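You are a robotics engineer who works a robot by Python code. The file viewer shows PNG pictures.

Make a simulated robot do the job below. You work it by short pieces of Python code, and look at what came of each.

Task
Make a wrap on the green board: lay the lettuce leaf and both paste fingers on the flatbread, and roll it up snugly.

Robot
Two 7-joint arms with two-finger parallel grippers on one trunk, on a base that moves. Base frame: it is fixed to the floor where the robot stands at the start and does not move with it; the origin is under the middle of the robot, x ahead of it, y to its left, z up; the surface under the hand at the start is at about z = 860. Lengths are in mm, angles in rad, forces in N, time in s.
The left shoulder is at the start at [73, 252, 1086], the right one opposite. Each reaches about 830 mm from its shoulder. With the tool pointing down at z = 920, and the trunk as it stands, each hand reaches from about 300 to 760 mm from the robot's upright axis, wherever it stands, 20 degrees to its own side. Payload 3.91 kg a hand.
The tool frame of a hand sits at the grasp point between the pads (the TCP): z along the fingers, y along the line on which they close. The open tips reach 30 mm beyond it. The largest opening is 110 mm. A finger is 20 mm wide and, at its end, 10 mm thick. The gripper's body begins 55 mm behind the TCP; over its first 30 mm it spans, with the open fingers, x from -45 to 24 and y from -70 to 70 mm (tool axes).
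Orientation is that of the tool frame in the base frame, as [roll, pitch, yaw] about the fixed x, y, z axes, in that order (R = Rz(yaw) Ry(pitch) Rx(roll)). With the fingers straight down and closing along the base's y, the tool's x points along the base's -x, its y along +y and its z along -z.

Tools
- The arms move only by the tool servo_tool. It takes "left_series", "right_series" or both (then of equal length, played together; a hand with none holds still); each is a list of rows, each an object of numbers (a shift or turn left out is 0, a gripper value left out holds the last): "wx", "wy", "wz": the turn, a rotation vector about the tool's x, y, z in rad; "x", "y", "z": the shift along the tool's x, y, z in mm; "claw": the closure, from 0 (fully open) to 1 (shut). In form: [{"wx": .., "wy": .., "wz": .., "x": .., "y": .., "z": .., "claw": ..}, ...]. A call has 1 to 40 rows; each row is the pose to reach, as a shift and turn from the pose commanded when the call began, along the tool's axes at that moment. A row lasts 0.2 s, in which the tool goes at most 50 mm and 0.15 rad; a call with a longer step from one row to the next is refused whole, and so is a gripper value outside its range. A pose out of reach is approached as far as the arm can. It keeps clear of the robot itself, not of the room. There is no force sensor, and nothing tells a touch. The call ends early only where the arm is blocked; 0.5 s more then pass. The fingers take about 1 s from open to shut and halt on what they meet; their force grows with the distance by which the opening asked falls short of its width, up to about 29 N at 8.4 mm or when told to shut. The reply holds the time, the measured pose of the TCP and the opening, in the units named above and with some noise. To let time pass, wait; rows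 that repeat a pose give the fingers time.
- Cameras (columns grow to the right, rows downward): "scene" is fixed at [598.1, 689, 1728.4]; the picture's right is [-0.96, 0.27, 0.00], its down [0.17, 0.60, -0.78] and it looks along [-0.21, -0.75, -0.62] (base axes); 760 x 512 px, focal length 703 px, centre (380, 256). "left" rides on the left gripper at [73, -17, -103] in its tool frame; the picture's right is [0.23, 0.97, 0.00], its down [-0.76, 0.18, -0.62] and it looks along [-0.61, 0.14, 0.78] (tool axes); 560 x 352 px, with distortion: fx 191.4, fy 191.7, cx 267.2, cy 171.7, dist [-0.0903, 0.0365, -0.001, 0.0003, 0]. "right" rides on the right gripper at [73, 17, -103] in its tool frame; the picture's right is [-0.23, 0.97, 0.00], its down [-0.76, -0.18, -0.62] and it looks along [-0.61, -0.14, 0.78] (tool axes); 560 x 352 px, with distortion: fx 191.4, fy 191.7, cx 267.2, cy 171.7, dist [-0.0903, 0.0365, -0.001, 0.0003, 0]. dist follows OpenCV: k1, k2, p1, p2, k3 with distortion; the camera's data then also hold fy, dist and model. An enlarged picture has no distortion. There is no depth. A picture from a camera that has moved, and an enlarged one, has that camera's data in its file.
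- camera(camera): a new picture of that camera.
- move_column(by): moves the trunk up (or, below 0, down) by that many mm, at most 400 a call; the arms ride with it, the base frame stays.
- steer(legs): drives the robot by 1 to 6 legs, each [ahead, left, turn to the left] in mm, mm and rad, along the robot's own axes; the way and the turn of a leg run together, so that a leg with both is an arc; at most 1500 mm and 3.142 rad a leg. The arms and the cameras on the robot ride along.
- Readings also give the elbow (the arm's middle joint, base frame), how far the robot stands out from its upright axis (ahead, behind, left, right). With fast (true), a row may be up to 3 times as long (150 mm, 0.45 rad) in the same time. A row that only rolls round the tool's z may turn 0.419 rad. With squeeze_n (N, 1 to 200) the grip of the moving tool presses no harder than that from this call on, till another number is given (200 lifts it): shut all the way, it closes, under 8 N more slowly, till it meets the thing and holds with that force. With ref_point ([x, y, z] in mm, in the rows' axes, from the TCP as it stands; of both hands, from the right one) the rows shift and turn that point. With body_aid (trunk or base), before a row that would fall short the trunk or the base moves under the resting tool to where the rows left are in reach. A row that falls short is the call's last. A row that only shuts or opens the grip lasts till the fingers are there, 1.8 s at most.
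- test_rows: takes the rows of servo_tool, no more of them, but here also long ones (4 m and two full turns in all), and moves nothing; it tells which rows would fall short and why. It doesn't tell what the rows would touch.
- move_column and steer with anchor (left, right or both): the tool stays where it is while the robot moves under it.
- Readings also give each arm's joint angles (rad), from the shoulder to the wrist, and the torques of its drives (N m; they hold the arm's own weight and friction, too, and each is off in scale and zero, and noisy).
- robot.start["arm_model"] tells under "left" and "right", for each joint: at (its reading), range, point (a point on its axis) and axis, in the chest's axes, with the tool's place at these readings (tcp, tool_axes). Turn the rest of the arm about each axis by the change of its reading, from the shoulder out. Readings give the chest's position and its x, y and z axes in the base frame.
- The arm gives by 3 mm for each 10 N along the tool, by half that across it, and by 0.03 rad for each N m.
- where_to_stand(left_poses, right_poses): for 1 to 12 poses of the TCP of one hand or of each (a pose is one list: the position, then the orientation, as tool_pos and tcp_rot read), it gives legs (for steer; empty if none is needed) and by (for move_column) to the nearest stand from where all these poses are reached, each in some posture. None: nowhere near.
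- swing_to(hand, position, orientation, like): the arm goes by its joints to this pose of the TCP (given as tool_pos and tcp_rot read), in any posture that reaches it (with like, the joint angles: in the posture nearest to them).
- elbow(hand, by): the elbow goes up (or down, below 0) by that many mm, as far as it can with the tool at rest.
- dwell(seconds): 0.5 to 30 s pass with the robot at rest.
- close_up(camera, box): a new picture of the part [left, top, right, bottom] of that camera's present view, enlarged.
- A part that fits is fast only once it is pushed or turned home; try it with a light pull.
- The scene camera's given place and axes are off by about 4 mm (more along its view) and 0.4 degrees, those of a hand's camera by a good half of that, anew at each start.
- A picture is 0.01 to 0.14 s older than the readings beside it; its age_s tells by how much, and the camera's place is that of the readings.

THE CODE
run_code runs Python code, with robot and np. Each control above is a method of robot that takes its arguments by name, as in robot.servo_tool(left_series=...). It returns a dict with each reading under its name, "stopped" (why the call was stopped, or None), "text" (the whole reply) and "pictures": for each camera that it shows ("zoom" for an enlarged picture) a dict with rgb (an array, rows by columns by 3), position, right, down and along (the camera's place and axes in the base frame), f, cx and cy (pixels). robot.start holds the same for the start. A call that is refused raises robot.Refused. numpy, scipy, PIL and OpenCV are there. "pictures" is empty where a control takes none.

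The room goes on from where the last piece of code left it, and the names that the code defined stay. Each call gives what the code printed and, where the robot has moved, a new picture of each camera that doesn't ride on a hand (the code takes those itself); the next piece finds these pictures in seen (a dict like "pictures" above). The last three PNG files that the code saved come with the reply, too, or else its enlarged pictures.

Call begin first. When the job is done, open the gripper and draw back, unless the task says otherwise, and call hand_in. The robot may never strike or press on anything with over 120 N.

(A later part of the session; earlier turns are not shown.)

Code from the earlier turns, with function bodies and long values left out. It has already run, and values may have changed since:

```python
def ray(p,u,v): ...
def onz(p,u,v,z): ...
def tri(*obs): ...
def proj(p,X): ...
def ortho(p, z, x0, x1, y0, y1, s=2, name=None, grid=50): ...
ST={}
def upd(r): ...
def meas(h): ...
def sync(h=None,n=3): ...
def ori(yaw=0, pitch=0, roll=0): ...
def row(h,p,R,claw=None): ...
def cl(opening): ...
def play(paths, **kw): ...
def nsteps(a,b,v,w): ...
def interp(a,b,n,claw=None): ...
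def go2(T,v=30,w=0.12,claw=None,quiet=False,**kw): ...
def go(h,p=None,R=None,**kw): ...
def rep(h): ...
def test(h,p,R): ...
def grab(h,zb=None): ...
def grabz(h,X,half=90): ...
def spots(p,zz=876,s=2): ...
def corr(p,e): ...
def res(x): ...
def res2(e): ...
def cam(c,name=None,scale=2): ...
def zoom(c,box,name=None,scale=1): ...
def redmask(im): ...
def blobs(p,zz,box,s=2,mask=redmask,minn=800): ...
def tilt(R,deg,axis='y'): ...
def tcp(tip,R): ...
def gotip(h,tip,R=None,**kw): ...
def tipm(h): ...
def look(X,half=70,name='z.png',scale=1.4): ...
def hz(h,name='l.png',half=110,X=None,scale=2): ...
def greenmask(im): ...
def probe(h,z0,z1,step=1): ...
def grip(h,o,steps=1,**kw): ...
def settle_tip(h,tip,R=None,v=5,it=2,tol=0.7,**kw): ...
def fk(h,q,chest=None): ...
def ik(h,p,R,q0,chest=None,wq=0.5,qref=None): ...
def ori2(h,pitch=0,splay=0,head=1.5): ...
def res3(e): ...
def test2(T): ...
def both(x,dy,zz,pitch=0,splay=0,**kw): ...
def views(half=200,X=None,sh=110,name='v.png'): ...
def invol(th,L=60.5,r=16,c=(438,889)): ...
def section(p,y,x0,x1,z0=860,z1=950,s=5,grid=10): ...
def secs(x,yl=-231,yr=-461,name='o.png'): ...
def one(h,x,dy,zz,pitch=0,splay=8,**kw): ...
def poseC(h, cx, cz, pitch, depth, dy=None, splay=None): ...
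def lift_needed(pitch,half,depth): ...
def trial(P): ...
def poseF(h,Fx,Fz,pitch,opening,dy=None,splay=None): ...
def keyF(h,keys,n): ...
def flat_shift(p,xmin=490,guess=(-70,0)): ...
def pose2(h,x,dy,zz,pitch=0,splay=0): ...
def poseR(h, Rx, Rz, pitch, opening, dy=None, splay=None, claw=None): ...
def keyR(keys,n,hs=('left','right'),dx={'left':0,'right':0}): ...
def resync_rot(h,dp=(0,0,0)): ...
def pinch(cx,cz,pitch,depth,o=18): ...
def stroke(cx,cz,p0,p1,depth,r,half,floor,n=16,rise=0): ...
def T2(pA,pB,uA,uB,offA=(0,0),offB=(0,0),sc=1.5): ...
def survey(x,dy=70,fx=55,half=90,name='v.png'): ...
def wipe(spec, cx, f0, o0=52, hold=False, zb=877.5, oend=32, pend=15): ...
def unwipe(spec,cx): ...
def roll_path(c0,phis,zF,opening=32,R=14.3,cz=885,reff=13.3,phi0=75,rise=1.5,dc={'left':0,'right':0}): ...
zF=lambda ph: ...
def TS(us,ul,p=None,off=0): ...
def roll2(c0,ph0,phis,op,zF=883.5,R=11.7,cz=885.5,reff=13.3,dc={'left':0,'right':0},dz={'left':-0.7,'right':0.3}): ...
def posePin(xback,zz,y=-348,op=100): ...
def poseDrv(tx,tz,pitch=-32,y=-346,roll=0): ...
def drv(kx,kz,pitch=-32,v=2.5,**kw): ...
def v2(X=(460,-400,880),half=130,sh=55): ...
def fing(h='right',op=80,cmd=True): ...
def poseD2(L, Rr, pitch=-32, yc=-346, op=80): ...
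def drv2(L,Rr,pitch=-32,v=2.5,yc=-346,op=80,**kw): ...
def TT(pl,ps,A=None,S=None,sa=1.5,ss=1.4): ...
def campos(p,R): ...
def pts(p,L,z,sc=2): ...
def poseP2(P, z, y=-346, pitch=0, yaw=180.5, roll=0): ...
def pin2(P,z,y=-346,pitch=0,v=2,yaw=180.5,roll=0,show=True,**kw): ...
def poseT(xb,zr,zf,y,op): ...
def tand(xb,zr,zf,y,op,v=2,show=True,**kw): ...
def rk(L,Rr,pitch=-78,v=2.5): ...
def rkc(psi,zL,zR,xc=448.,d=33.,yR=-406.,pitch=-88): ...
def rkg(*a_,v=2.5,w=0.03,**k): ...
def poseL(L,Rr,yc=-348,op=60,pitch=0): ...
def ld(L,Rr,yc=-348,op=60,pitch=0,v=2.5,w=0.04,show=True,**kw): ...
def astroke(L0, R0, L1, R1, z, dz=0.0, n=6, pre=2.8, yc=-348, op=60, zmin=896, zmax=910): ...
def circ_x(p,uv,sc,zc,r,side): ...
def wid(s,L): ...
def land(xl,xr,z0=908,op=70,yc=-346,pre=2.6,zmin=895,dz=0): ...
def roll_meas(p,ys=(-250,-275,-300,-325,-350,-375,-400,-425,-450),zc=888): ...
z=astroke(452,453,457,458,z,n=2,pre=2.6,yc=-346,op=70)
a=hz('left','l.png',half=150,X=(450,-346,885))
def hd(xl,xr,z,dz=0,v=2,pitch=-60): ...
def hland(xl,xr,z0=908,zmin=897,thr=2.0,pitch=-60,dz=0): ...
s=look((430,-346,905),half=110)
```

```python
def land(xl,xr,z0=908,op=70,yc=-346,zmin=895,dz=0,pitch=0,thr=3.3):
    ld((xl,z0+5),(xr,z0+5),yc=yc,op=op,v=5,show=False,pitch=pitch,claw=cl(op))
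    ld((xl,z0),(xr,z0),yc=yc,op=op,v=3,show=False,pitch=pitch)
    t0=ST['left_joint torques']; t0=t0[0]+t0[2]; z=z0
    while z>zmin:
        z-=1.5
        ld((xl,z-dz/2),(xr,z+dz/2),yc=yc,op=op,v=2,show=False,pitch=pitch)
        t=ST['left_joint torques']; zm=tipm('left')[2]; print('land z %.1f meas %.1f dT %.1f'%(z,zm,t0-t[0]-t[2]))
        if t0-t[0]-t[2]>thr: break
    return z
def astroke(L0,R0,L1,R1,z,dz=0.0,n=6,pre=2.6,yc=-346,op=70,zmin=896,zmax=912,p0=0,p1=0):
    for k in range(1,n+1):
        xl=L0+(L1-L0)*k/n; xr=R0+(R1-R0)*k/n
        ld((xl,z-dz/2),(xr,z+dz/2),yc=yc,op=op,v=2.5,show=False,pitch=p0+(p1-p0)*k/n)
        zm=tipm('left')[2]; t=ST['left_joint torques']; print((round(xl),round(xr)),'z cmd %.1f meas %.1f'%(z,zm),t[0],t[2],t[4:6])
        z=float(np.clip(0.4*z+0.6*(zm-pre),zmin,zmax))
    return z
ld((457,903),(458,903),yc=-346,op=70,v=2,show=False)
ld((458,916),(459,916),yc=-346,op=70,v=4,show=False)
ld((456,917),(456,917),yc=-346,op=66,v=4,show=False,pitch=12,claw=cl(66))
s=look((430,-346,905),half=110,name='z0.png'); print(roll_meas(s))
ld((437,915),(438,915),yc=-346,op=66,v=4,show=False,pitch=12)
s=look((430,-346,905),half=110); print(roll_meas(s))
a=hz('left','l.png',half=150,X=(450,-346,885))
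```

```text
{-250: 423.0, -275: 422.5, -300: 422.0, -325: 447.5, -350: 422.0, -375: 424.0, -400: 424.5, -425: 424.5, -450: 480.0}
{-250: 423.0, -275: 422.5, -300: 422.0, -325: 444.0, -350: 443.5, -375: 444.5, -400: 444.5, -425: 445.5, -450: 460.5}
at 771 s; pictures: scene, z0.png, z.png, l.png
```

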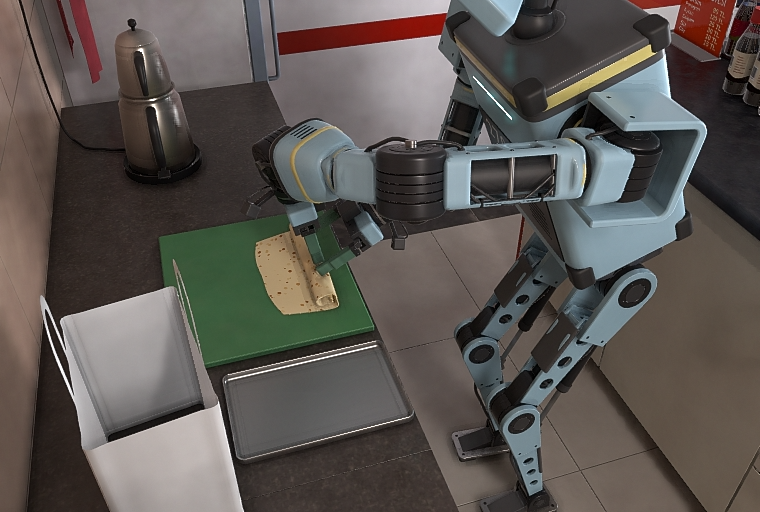

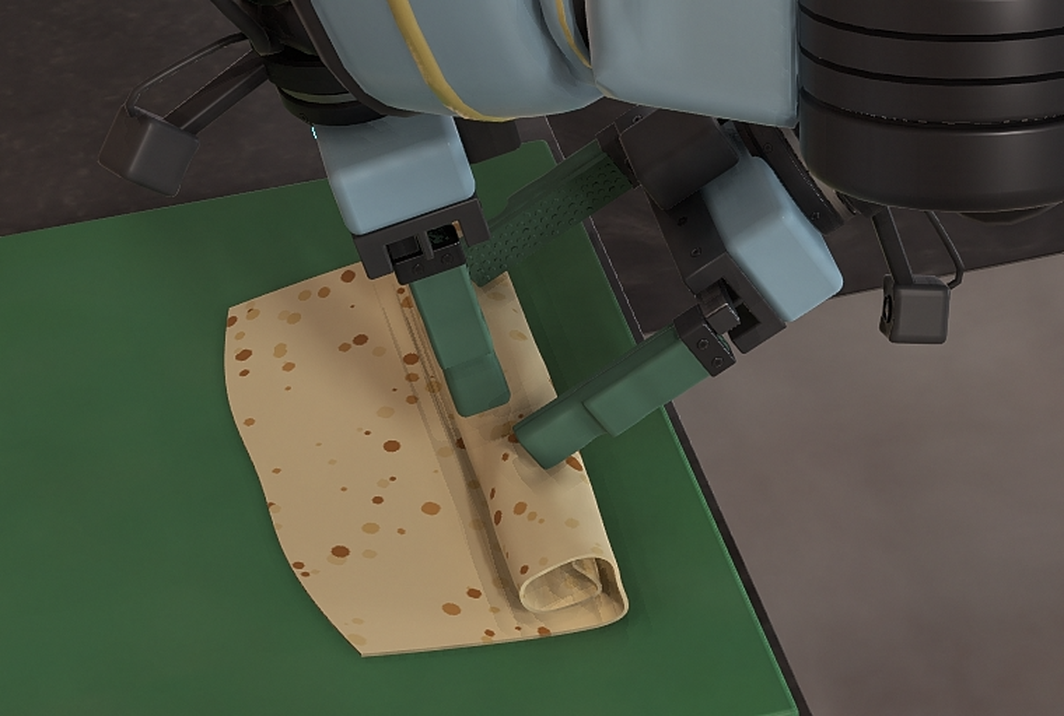

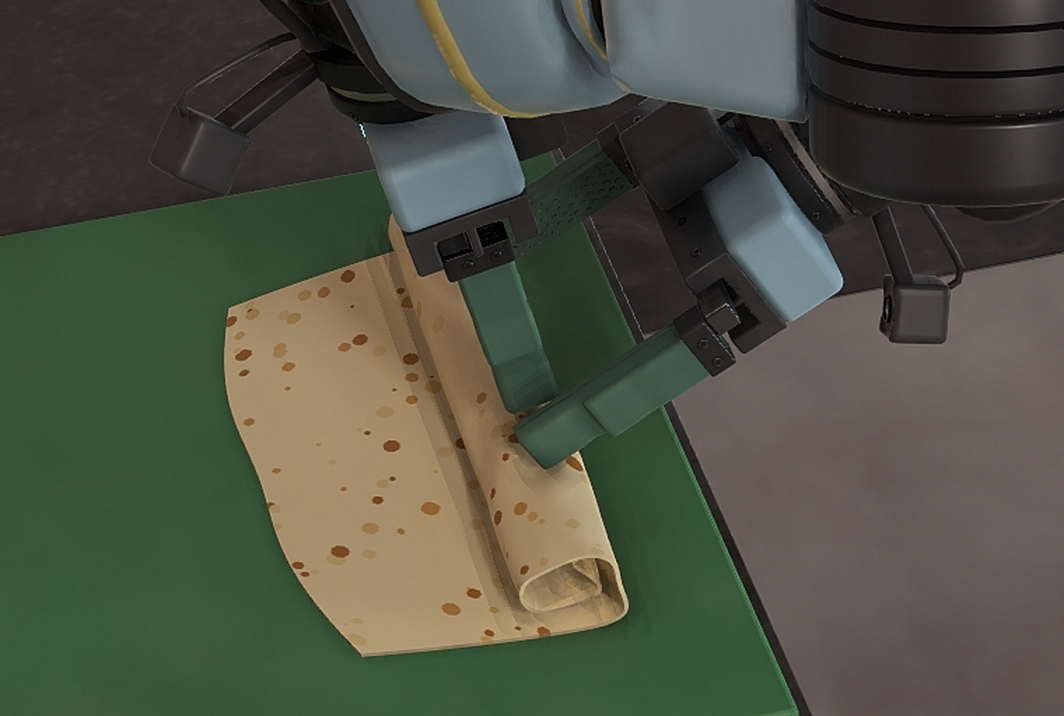

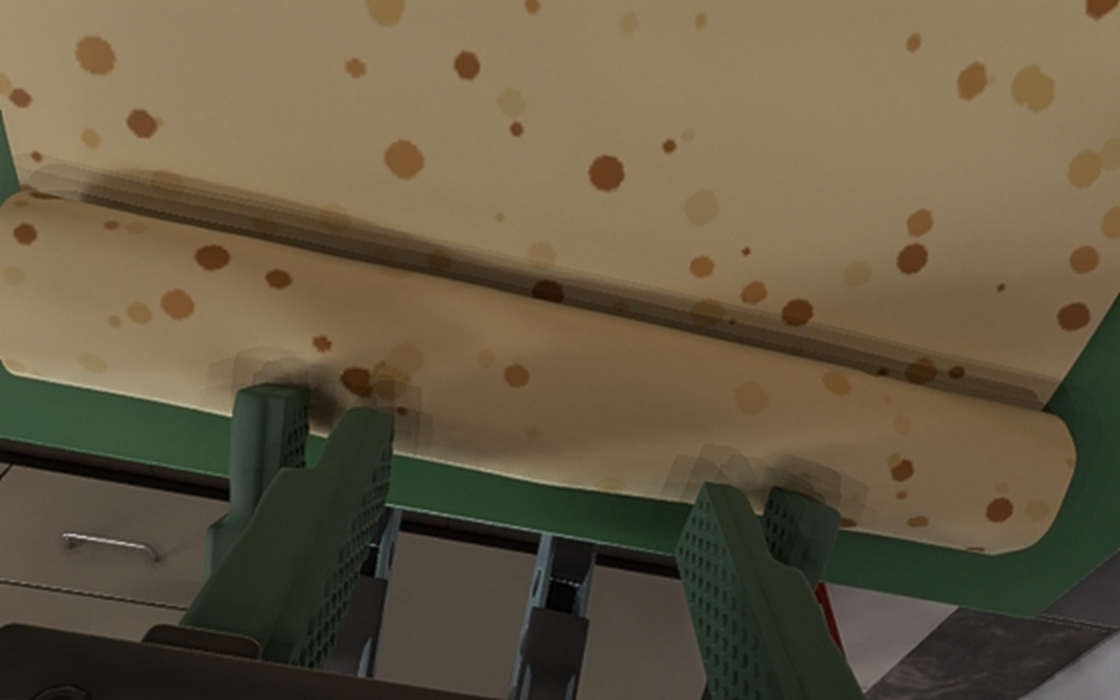

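```python
print('front',pts(a,[(50,195),(180,220),(300,250),(450,280),(600,308),(750,345),(900,383),(1040,410)],886))
z=land(436,437,z0=909,op=66,pitch=12,zmin=899)
hd(439,440,904); hd(432,433,916,v=4); hd(415,415,925,v=6)
s=look((450,-346,895),half=110,name='z0.png'); print(roll_meas(s))
z=astroke(436,437,456,457,z,n=5,op=66,p0=12,p1=4)
s=look((450,-346,895),half=110); print(roll_meas(s))
a=hz('left','l.png',half=150,X=(460,-346,885))
```

```text
front [[461.0, -237.0], [463.0, -262.0], [462.0, -286.0], [464.0, -318.0], [466.0, -351.0], [466.0, -387.0], [465.0, -426.0], [467.0, -464.0]]
land z 907.5 meas 909.2 dT 0.9
land z 906.0 meas 906.9 dT 1.1
land z 904.5 meas 905.9 dT 0.9
land z 903.0 meas 904.7 dT 1.5
land z 901.5 meas 904.0 dT 2.0
land z 900.0 meas 902.8 dT 2.8
land z 898.5 meas 902.4 dT 4.7
{-250: 422.0, -275: 421.0, -300: 421.5, -325: 446.5, -350: 444.5, -375: 445.5, -400: 446.0, -425: 461.0, -450: 462.0}
(440, 441) z cmd 898.5 meas 901.1 17.16 6.87 [-0.57, 0.72]
(444, 445) z cmd 898.5 meas 901.6 17.48 6.73 [-0.69, 0.5]
(448, 449) z cmd 898.8 meas 900.7 18.66 7.43 [-0.33, 0.21]
(452, 453) z cmd 898.4 meas 900.2 16.9 6.29 [-0.58, 0.31]
(456, 457) z cmd 897.9 meas 901.2 17.68 6.36 [-0.84, 0.47]
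{-250: 436.0, -275: 437.0, -300: 436.0, -325: 436.5, -350: 437.0, -375: 461.5, -400: 464.0, -425: 470.0, -450: 470.0}
at 784 s; pictures: scene, z0.png, z.png, l.png
```

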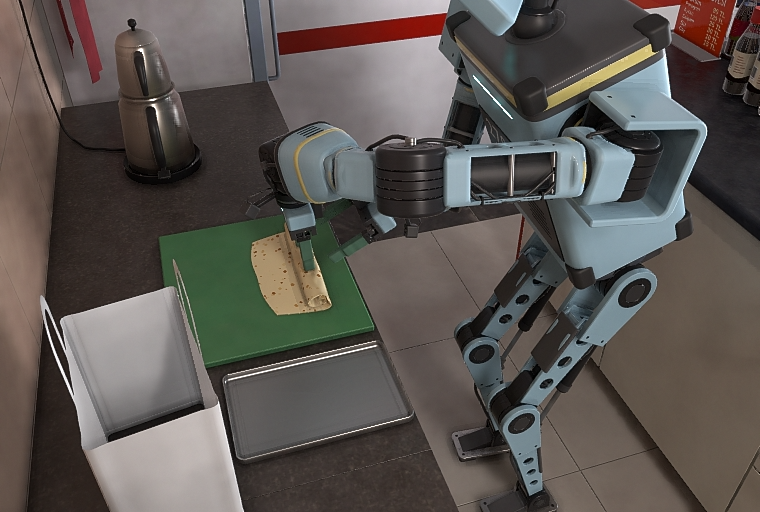

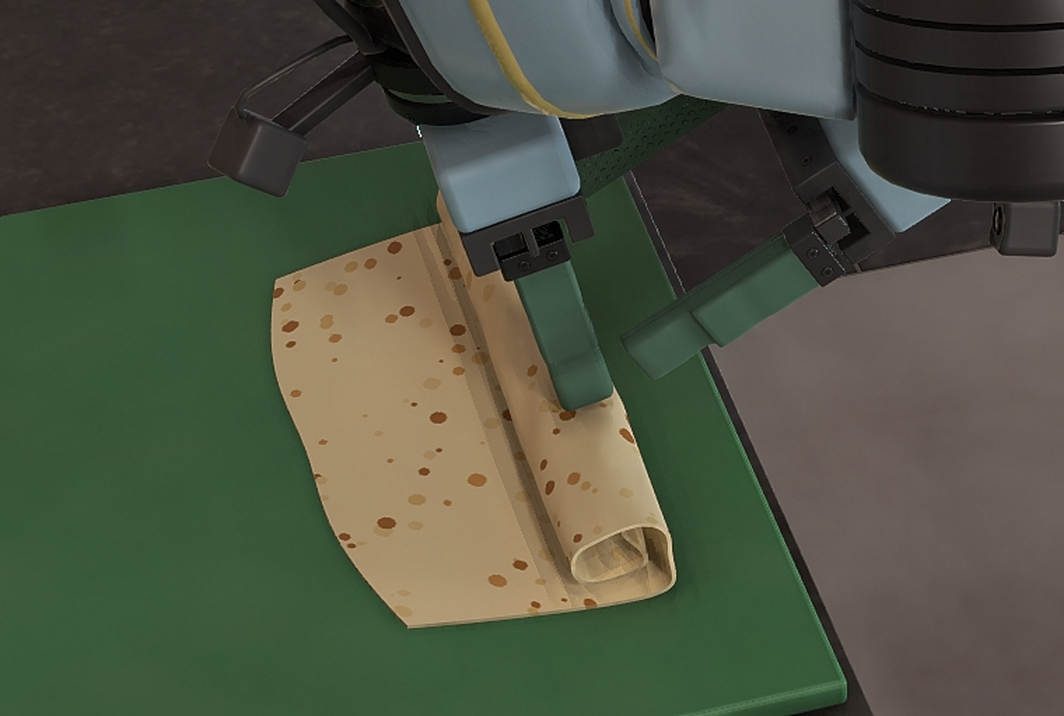

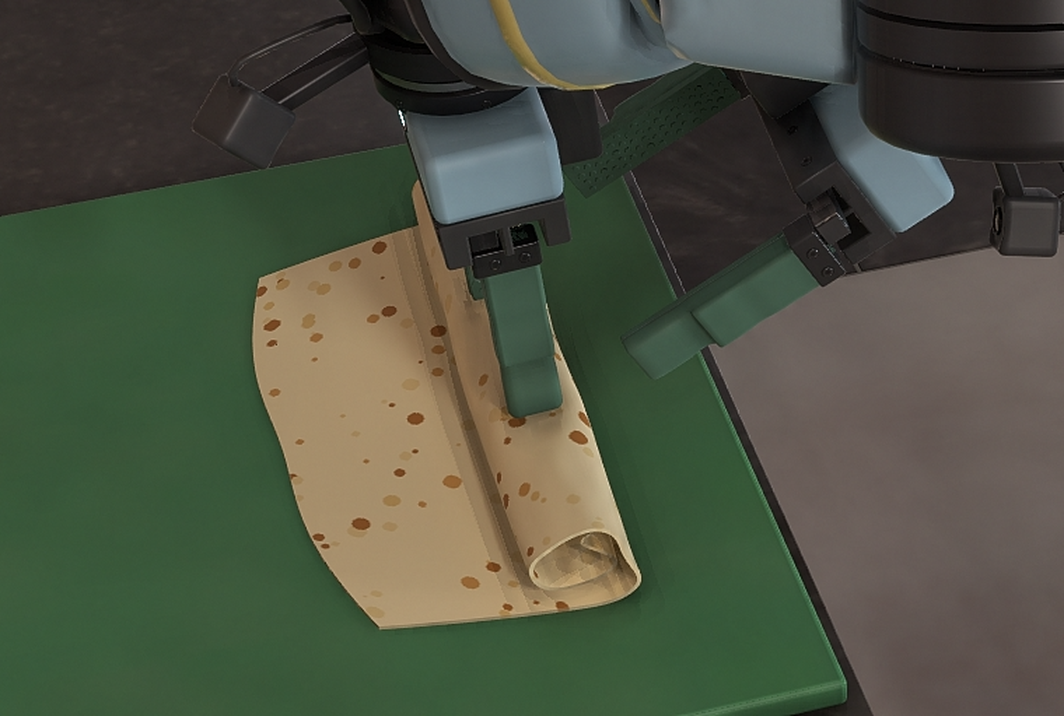

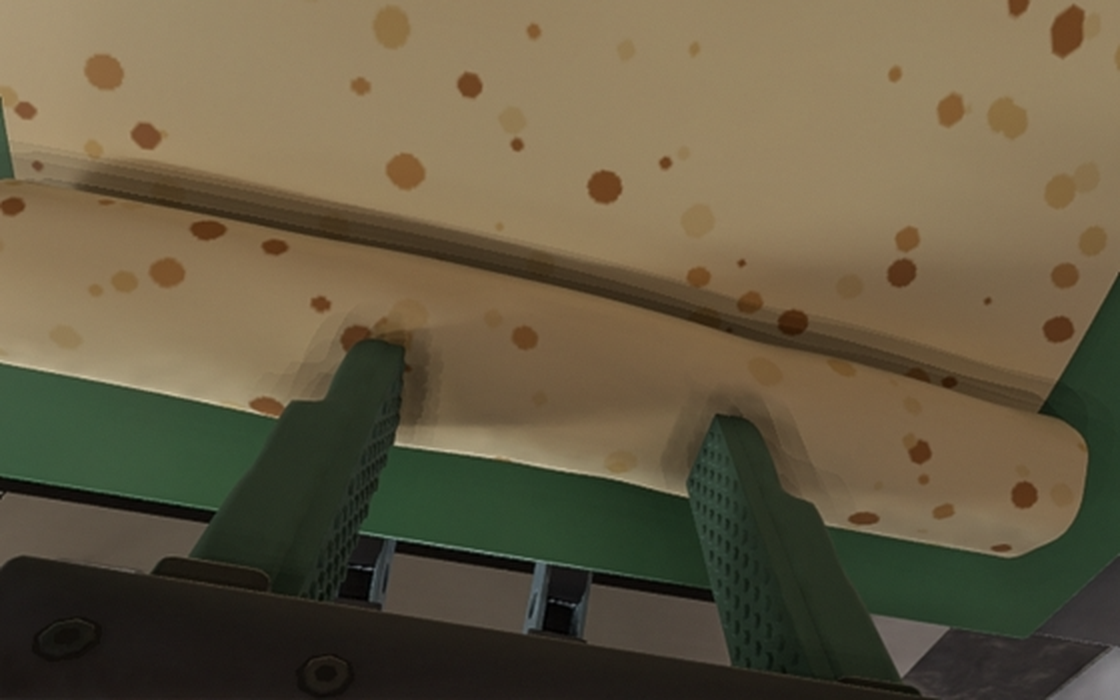

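```python
def far_meas(p,ys=(-260,-300,-346,-400,-440)):
    out=[]
    for y in ys:
        xs=np.arange(640,400,-0.5); uv=proj(p,np.stack([xs,np.full_like(xs,y),np.full_like(xs,874.)],1))
        ok=(uv[:,0]>1)&(uv[:,0]<p['rgb'].shape[1]-2)&(uv[:,1]>1)&(uv[:,1]<p['rgb'].shape[0]-2)
        c=p['rgb'][uv[ok,1].astype(int),uv[ok,0].astype(int)].astype(float)
        br=(c[:,0]>c[:,1]*1.02)&(c[:,0]>90)&(c[:,0]>c[:,2]*1.25)
        k=np.argmax(np.convolve(br,np.ones(6),'valid')==6) if br.any() else None
        out.append(None if k is None else float(xs[ok][k]))
    return out
def st(name='z.png',X=(480,-346,895)):
    global s
    s=look(X,half=110,name=name); print('back',list(roll_meas(s).values()),'far',far_meas(s))
print(far_meas(s))
print('front',pts(a,[(50,183),(180,205),(300,228),(450,257),(600,293),(750,338),(900,372),(1040,412)],886))
z=astroke(456,457,464,465,z,n=2,op=66,p0=4,p1=0); st('z0.png')
z=astroke(464,465,472,473,z,n=2,op=66,p0=0,p1=0); st()
a=hz('left','l.png',half=150,X=(470,-346,885))
```

```text
[540.0, 548.5, 550.5, 553.0, 547.5]
front [[475.0, -238.0], [476.0, -263.0], [477.0, -286.0], [479.0, -317.0], [478.0, -350.0], [476.0, -386.0], [476.0, -424.0], [474.0, -464.0]]
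(460, 461) z cmd 898.3 meas 901.6 17.84 5.77 [-0.85, 0.2]
(464, 465) z cmd 898.7 meas 901.0 18.04 6.79 [-0.63, 0.39]
back [443.5, 444.0, 443.5, 443.5, 468.5, 466.0, 473.0, 470.0, 473.5] far [547.0, 556.0, 557.5, 561.0, 555.5]
(468, 469) z cmd 898.5 meas 901.2 18.06 7.12 [-0.48, 0.15]
(472, 473) z cmd 898.6 meas 900.8 17.58 6.96 [-0.51, 0.18]
back [452.5, 452.0, 451.0, 452.0, 477.0, 474.5, 479.5, 479.5, 482.0] far [555.5, 564.0, 565.5, 568.5, 563.0]
at 787 s; pictures: scene, z0.png, z.png, l.png
```

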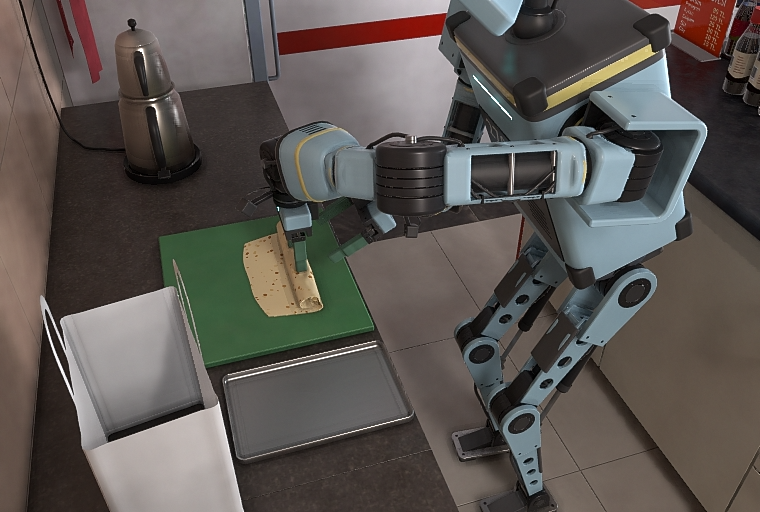

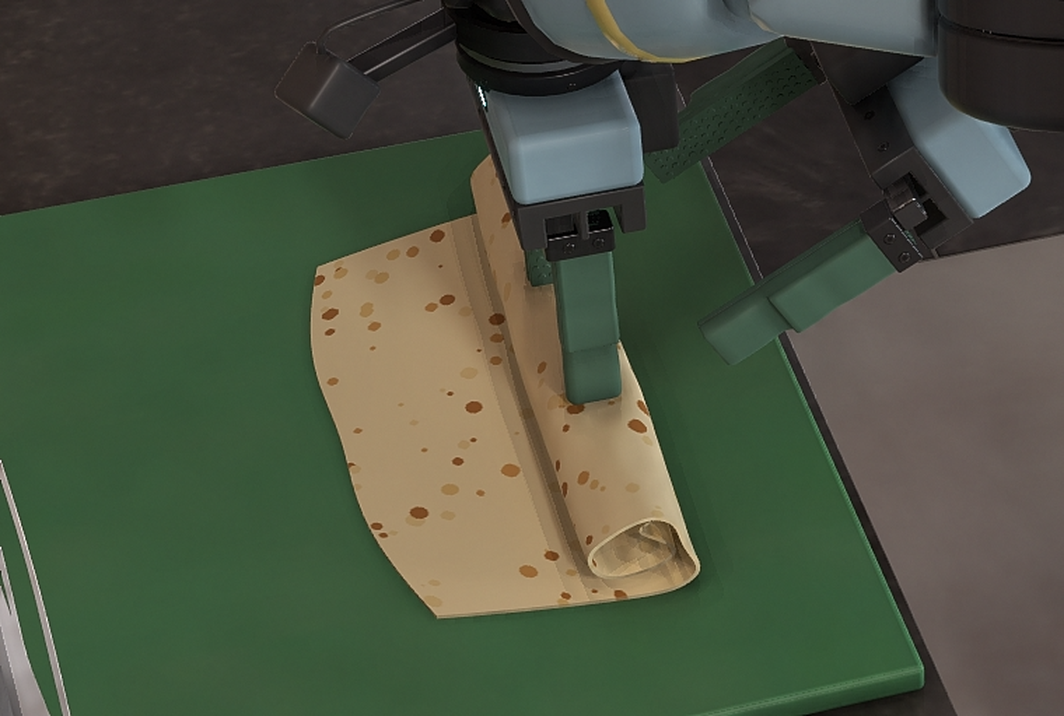

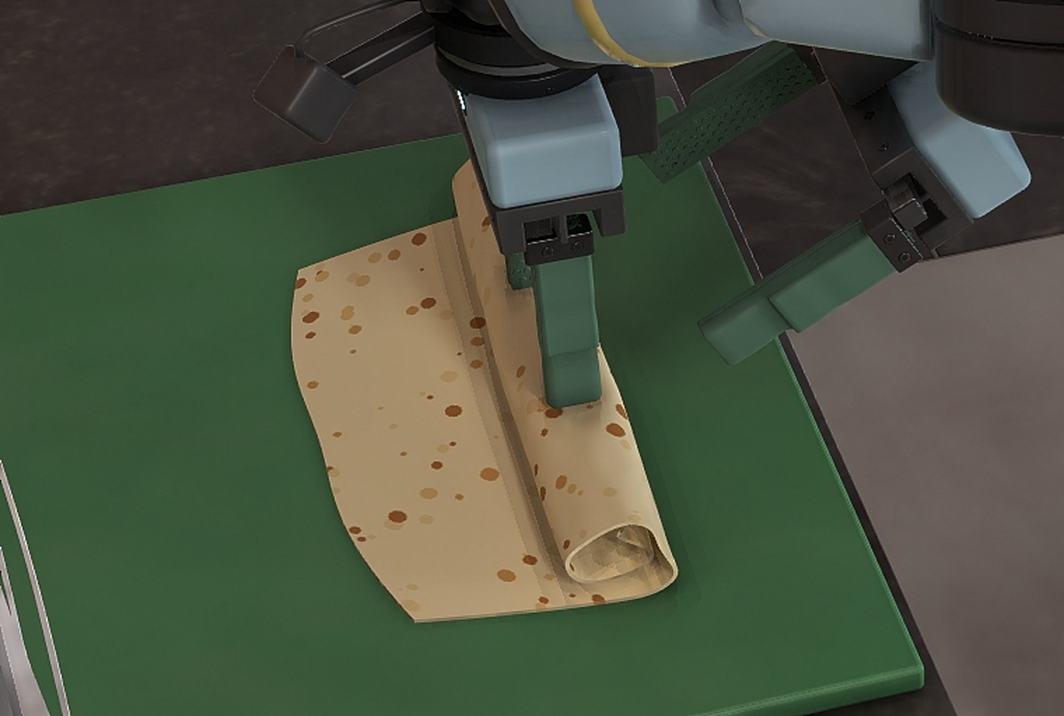

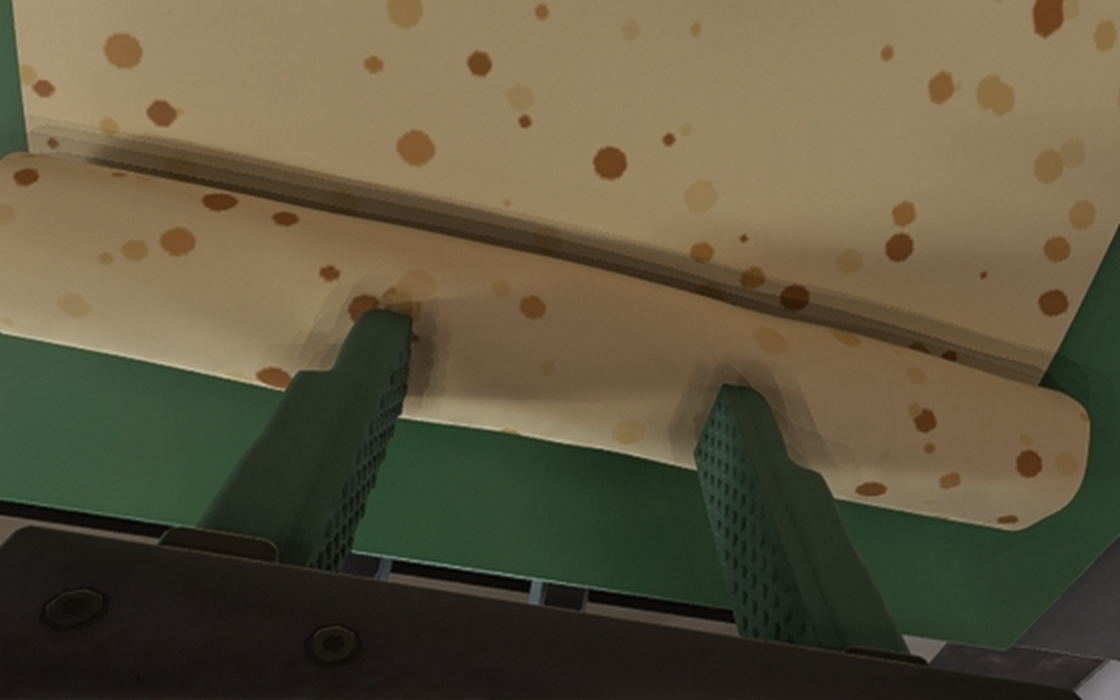

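```python
z=astroke(472,473,472,473,z+0.7,n=3,op=66,p0=0,p1=18); st('z0.png')
z=astroke(472,473,480,481,z-0.5,n=2,op=66,p0=18,p1=18); st()
a=hz('left','l.png',half=150,X=(470,-346,885))
```

```text
(472, 473) z cmd 899.1 meas 901.1 17.95 7.17 [-0.31, 0.26]
(472, 473) z cmd 898.7 meas 901.0 17.2 5.7 [-0.22, 0.18]
(472, 473) z cmd 898.5 meas 901.5 17.54 5.35 [-0.16, -0.1]
back [453.0, 453.5, 452.5, 452.5, 453.5, 453.5, 453.0, 452.0, 452.5] far [556.0, 564.5, 566.0, 568.5, 563.0]
(476, 477) z cmd 898.2 meas 900.6 17.77 4.92 [-0.18, 0.22]
(480, 481) z cmd 898.1 meas 900.4 17.69 5.55 [-0.35, 0.27]
back [455.5, 455.0, 456.0, 456.5, 456.5, 457.5, 456.5, 456.5, 456.5] far [556.5, 564.5, 566.0, 569.0, 563.5]
at 792 s; pictures: scene, z0.png, z.png, l.png
```

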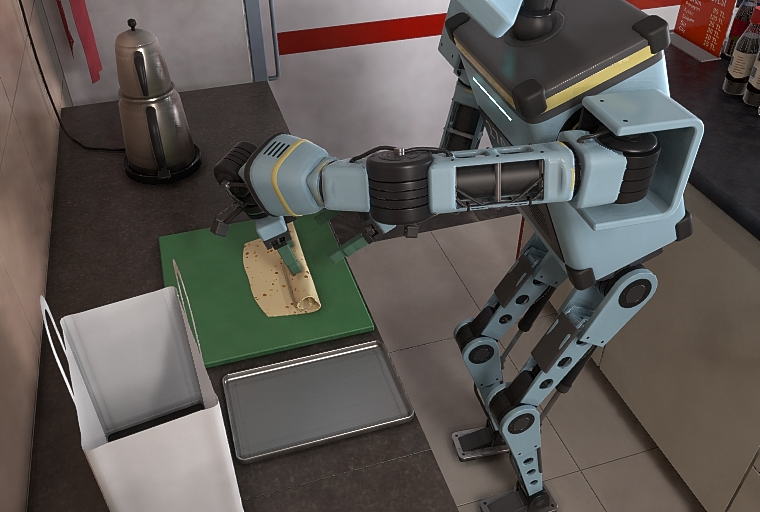

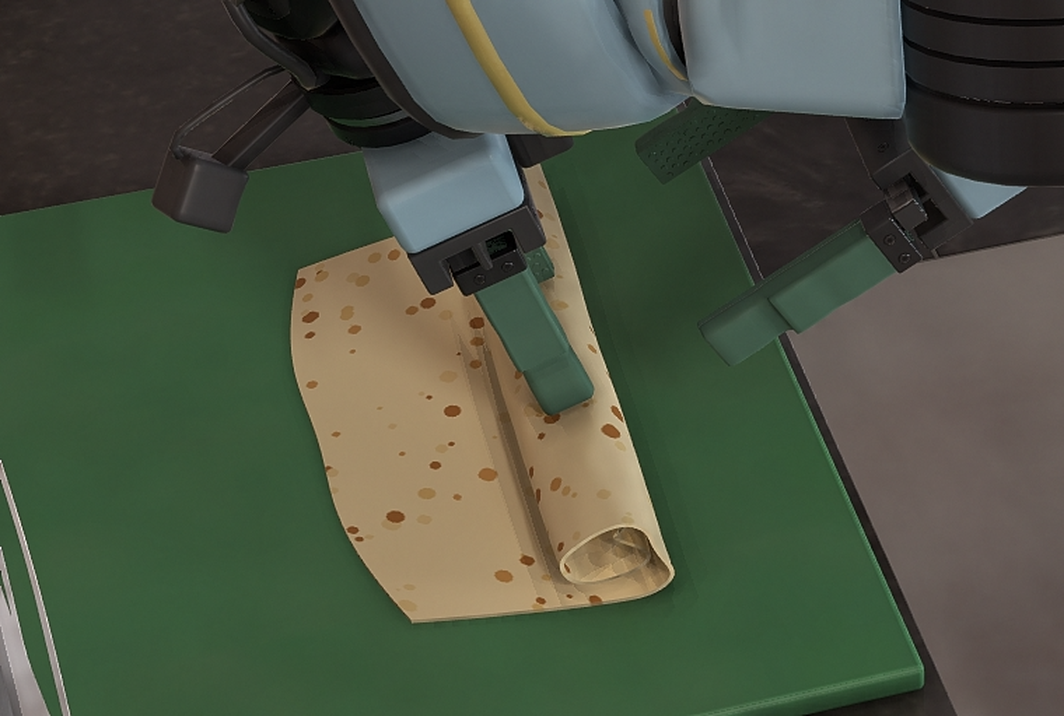

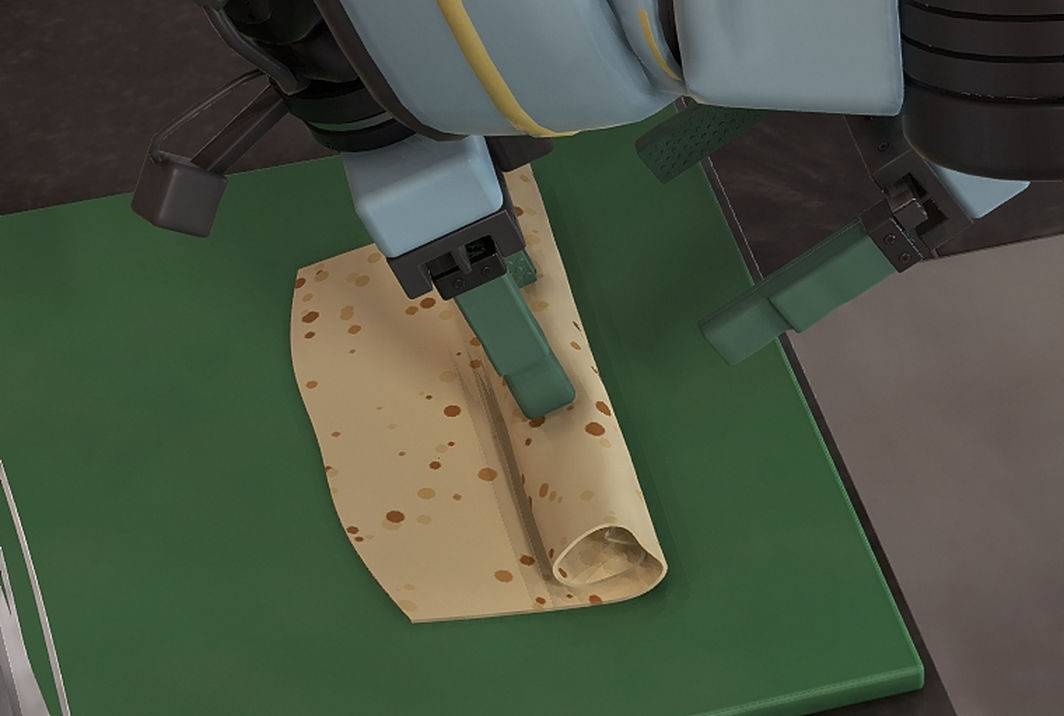

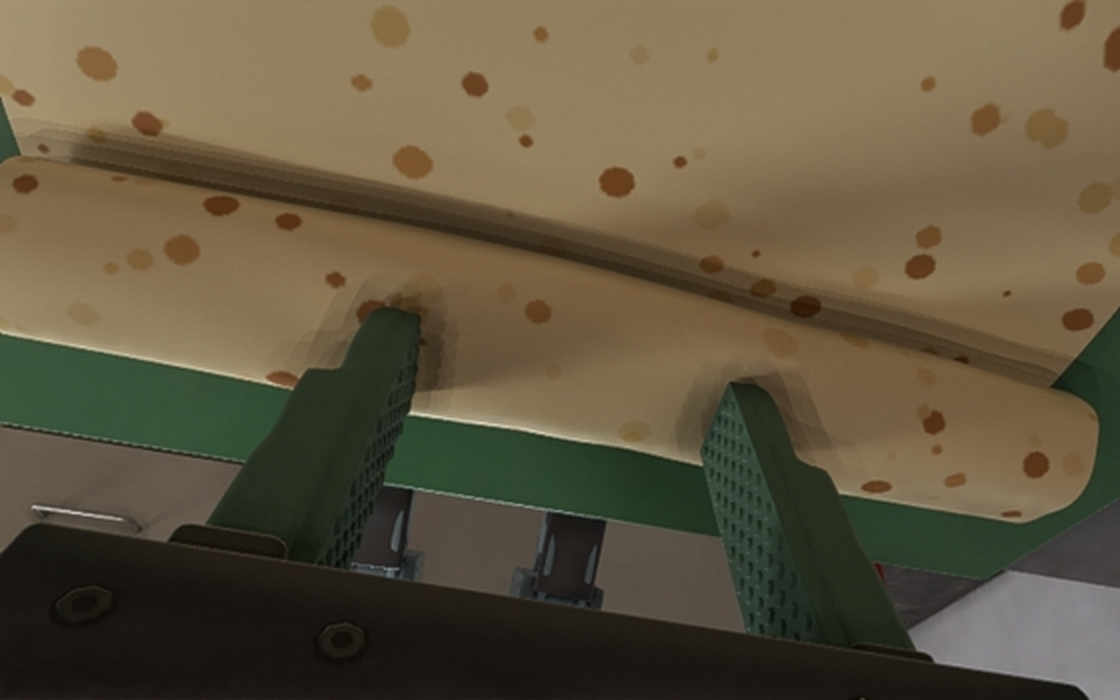

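```python
z=astroke(480,481,488,489,z,n=2,op=66,p0=18,p1=18,zmin=893); st('z0.png')
z=astroke(488,489,496,497,z,n=2,op=66,p0=18,p1=18,zmin=893); st()
a=hz('left','l.png',half=150,X=(490,-346,885))
```

```text
(484, 485) z cmd 897.9 meas 900.0 18.79 5.11 [-0.39, 0.27]
(488, 489) z cmd 897.6 meas 900.4 18.04 4.79 [-0.47, 0.45]
back [457.5, 458.0, 460.0, 459.5, 460.0, 459.5, 460.5, 460.5, 461.0] far [556.5, 564.5, 566.0, 569.0, 563.0]
(492, 493) z cmd 897.7 meas 900.2 18.04 4.37 [-0.51, 0.29]
(496, 497) z cmd 897.6 meas 900.4 18.29 4.24 [-0.45, 0.18]
back [462.5, 463.0, 463.0, 463.5, 464.5, 465.5, 465.5, 467.0, 467.0] far [556.5, 564.5, 566.0, 569.0, 563.5]
at 795 s; pictures: scene, z0.png, z.png, l.png
```

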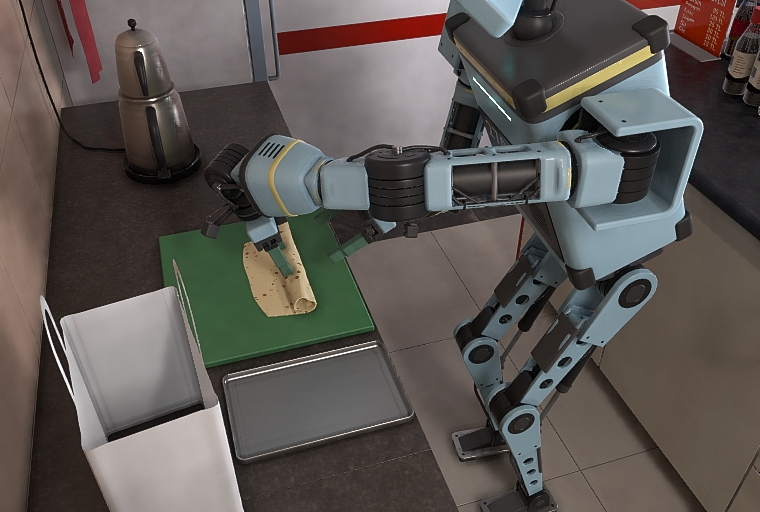

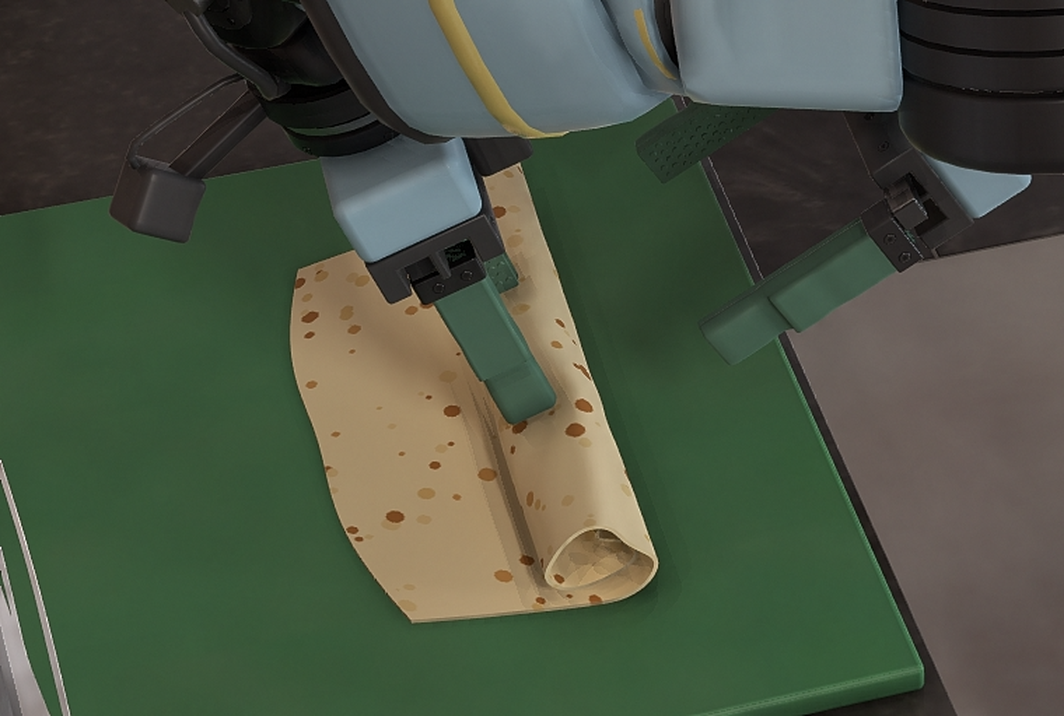

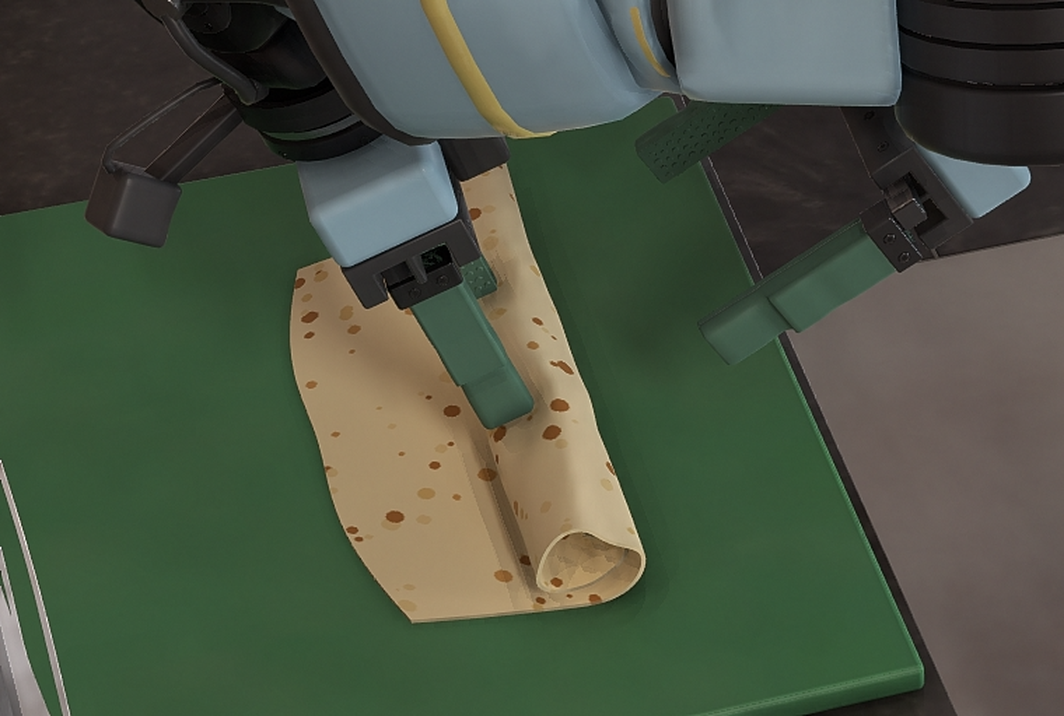

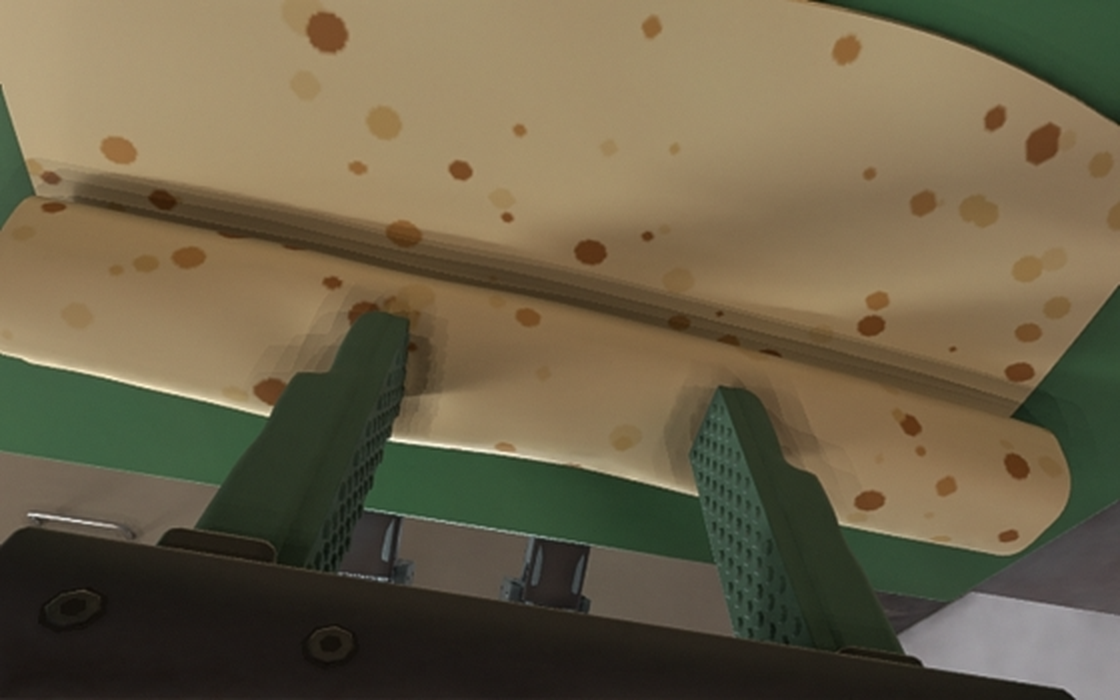

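```python
z=astroke(496,497,504,505,z,n=2,op=66,p0=18,p1=18,zmin=893); st('z0.png')
a=hz('left','l.png',half=150,X=(490,-346,885))
hd(465,466,920,v=8); hd(483,484,914,v=4)
st()
b=hz('right','r.png',half=200,X=(490,-346,885))
```

```text
(500, 501) z cmd 897.7 meas 898.7 18.6 5.02 [-0.15, 0.07]
(504, 505) z cmd 896.8 meas 899.1 19.28 4.67 [-0.09, -0.21]
back [467.5, 468.5, 469.0, 467.5, 469.5, 470.5, 472.0, 472.5, 473.5] far [556.0, 564.5, 566.0, 569.0, 563.5]
back [468.0, 468.5, 469.0, 516.0, 480.5, 470.5, 471.5, 473.0, 483.0] far [556.0, 564.5, 566.0, 569.0, 563.5]
at 799 s; pictures: scene, l.png, z.png, r.png
```

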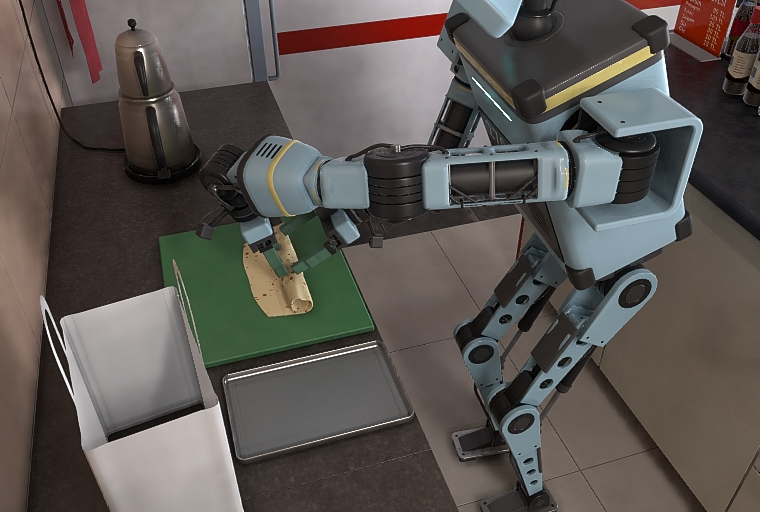

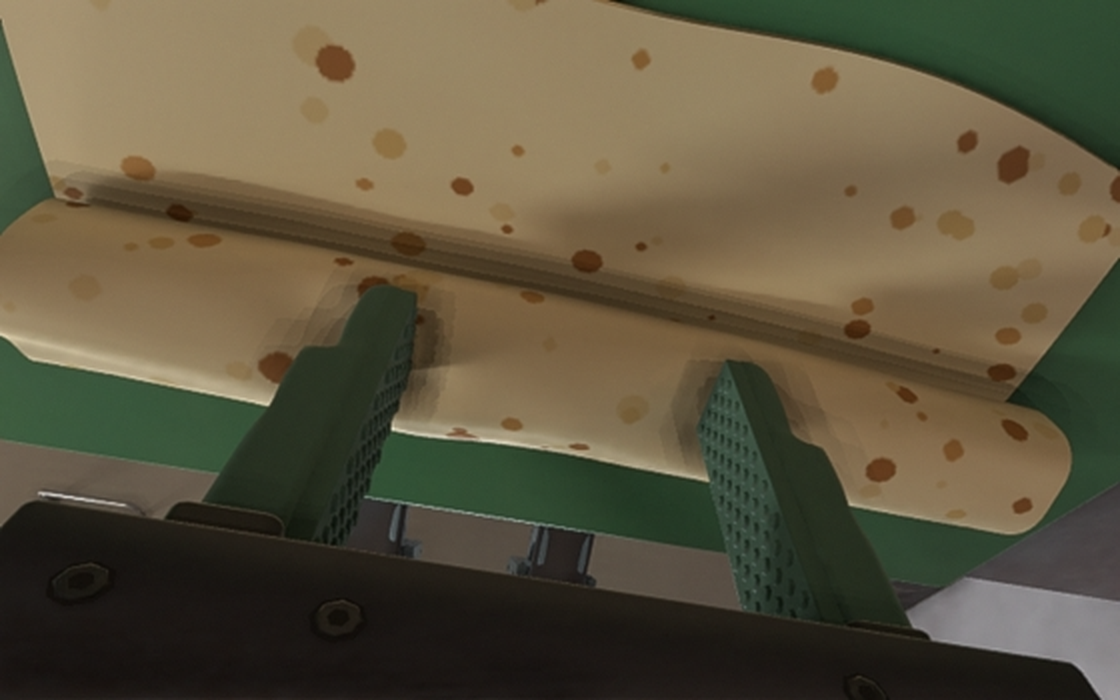

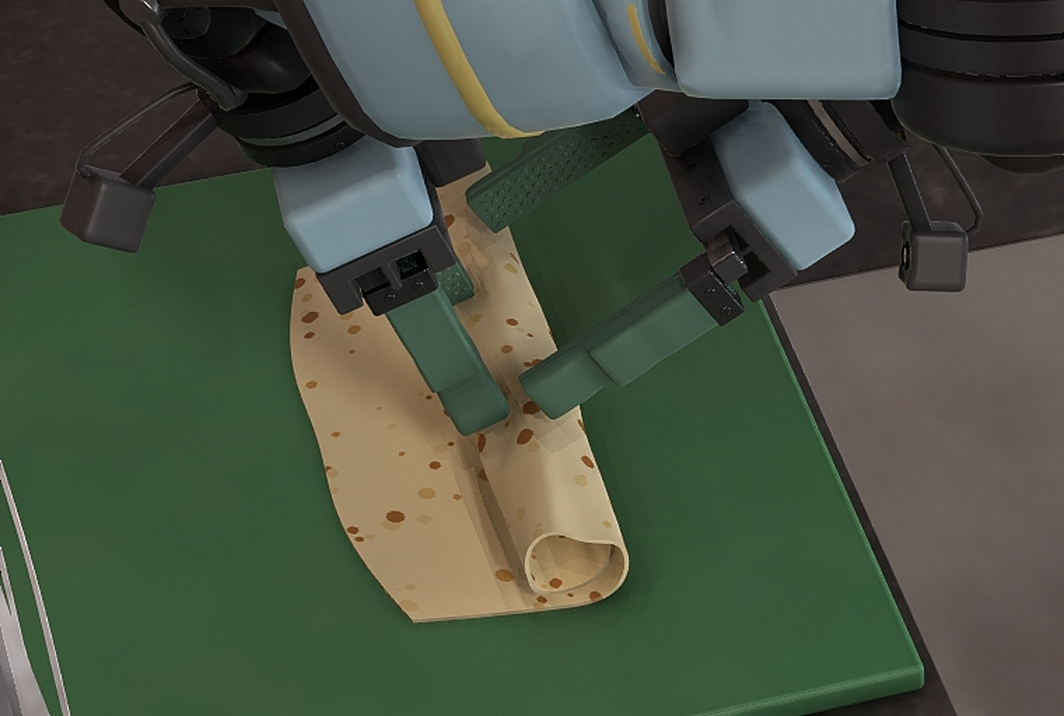

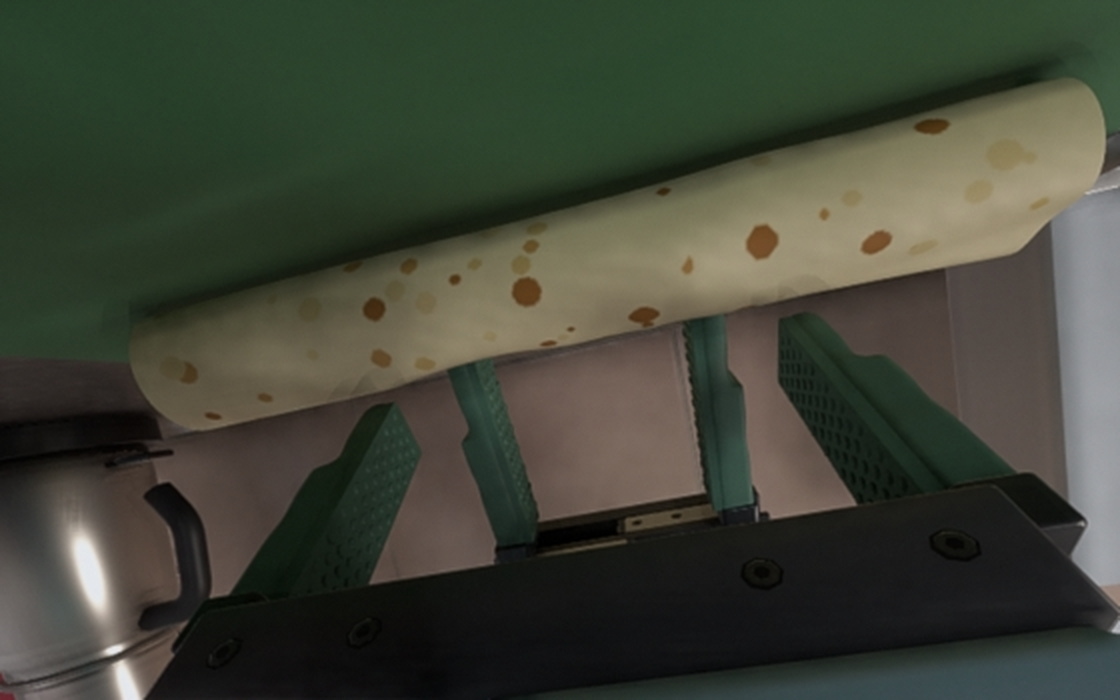

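```python
print('front',pts(a,[(60,200),(180,222),(300,245),(450,275),(600,308),(750,345),(900,378),(1010,402)],888))
zh=hland(488,490,909,zmin=899,thr=1.2)
ld((504,903),(505,903),yc=-346,op=66,v=2,show=False,pitch=18)
ld((512,916),(513,916),yc=-346,op=66,v=4,show=False,pitch=12)
pin2(516,910,-346,0,v=4,yaw=181)
st()
a=hz('left','l.png',half=150,X=(500,-346,885))
```

```text
front [[509.0, -237.0], [510.0, -260.0], [511.0, -284.0], [512.0, -316.0], [512.0, -350.0], [510.0, -388.0], [510.0, -428.0], [510.0, -459.0]]
hold z 907.5 meas 908.1 [8.52, -5.04, 1.45, 7.96, -0.18, 0.73, 0.1]
hold z 906.0 meas 906.3 [7.8, -4.53, 1.1, 6.58, -0.11, 0.34, 0.08]
hold z 904.5 meas 906.0 [7.36, -4.43, 1.52, 6.47, 0.11, 0.16, 0.01]
pin (516, 910) err [ 0.8  0.9 -0.4] [20.72, -0.42, 7.15, -1.93, -0.11, -0.06]
back [467.5, 466.5, 468.5, 497.5, 471.5, 470.0, 471.5, 473.0, 385.0] far [556.0, 564.5, 566.0, 569.0, 563.5]
at 806 s; pictures: scene, z.png, l.png
```

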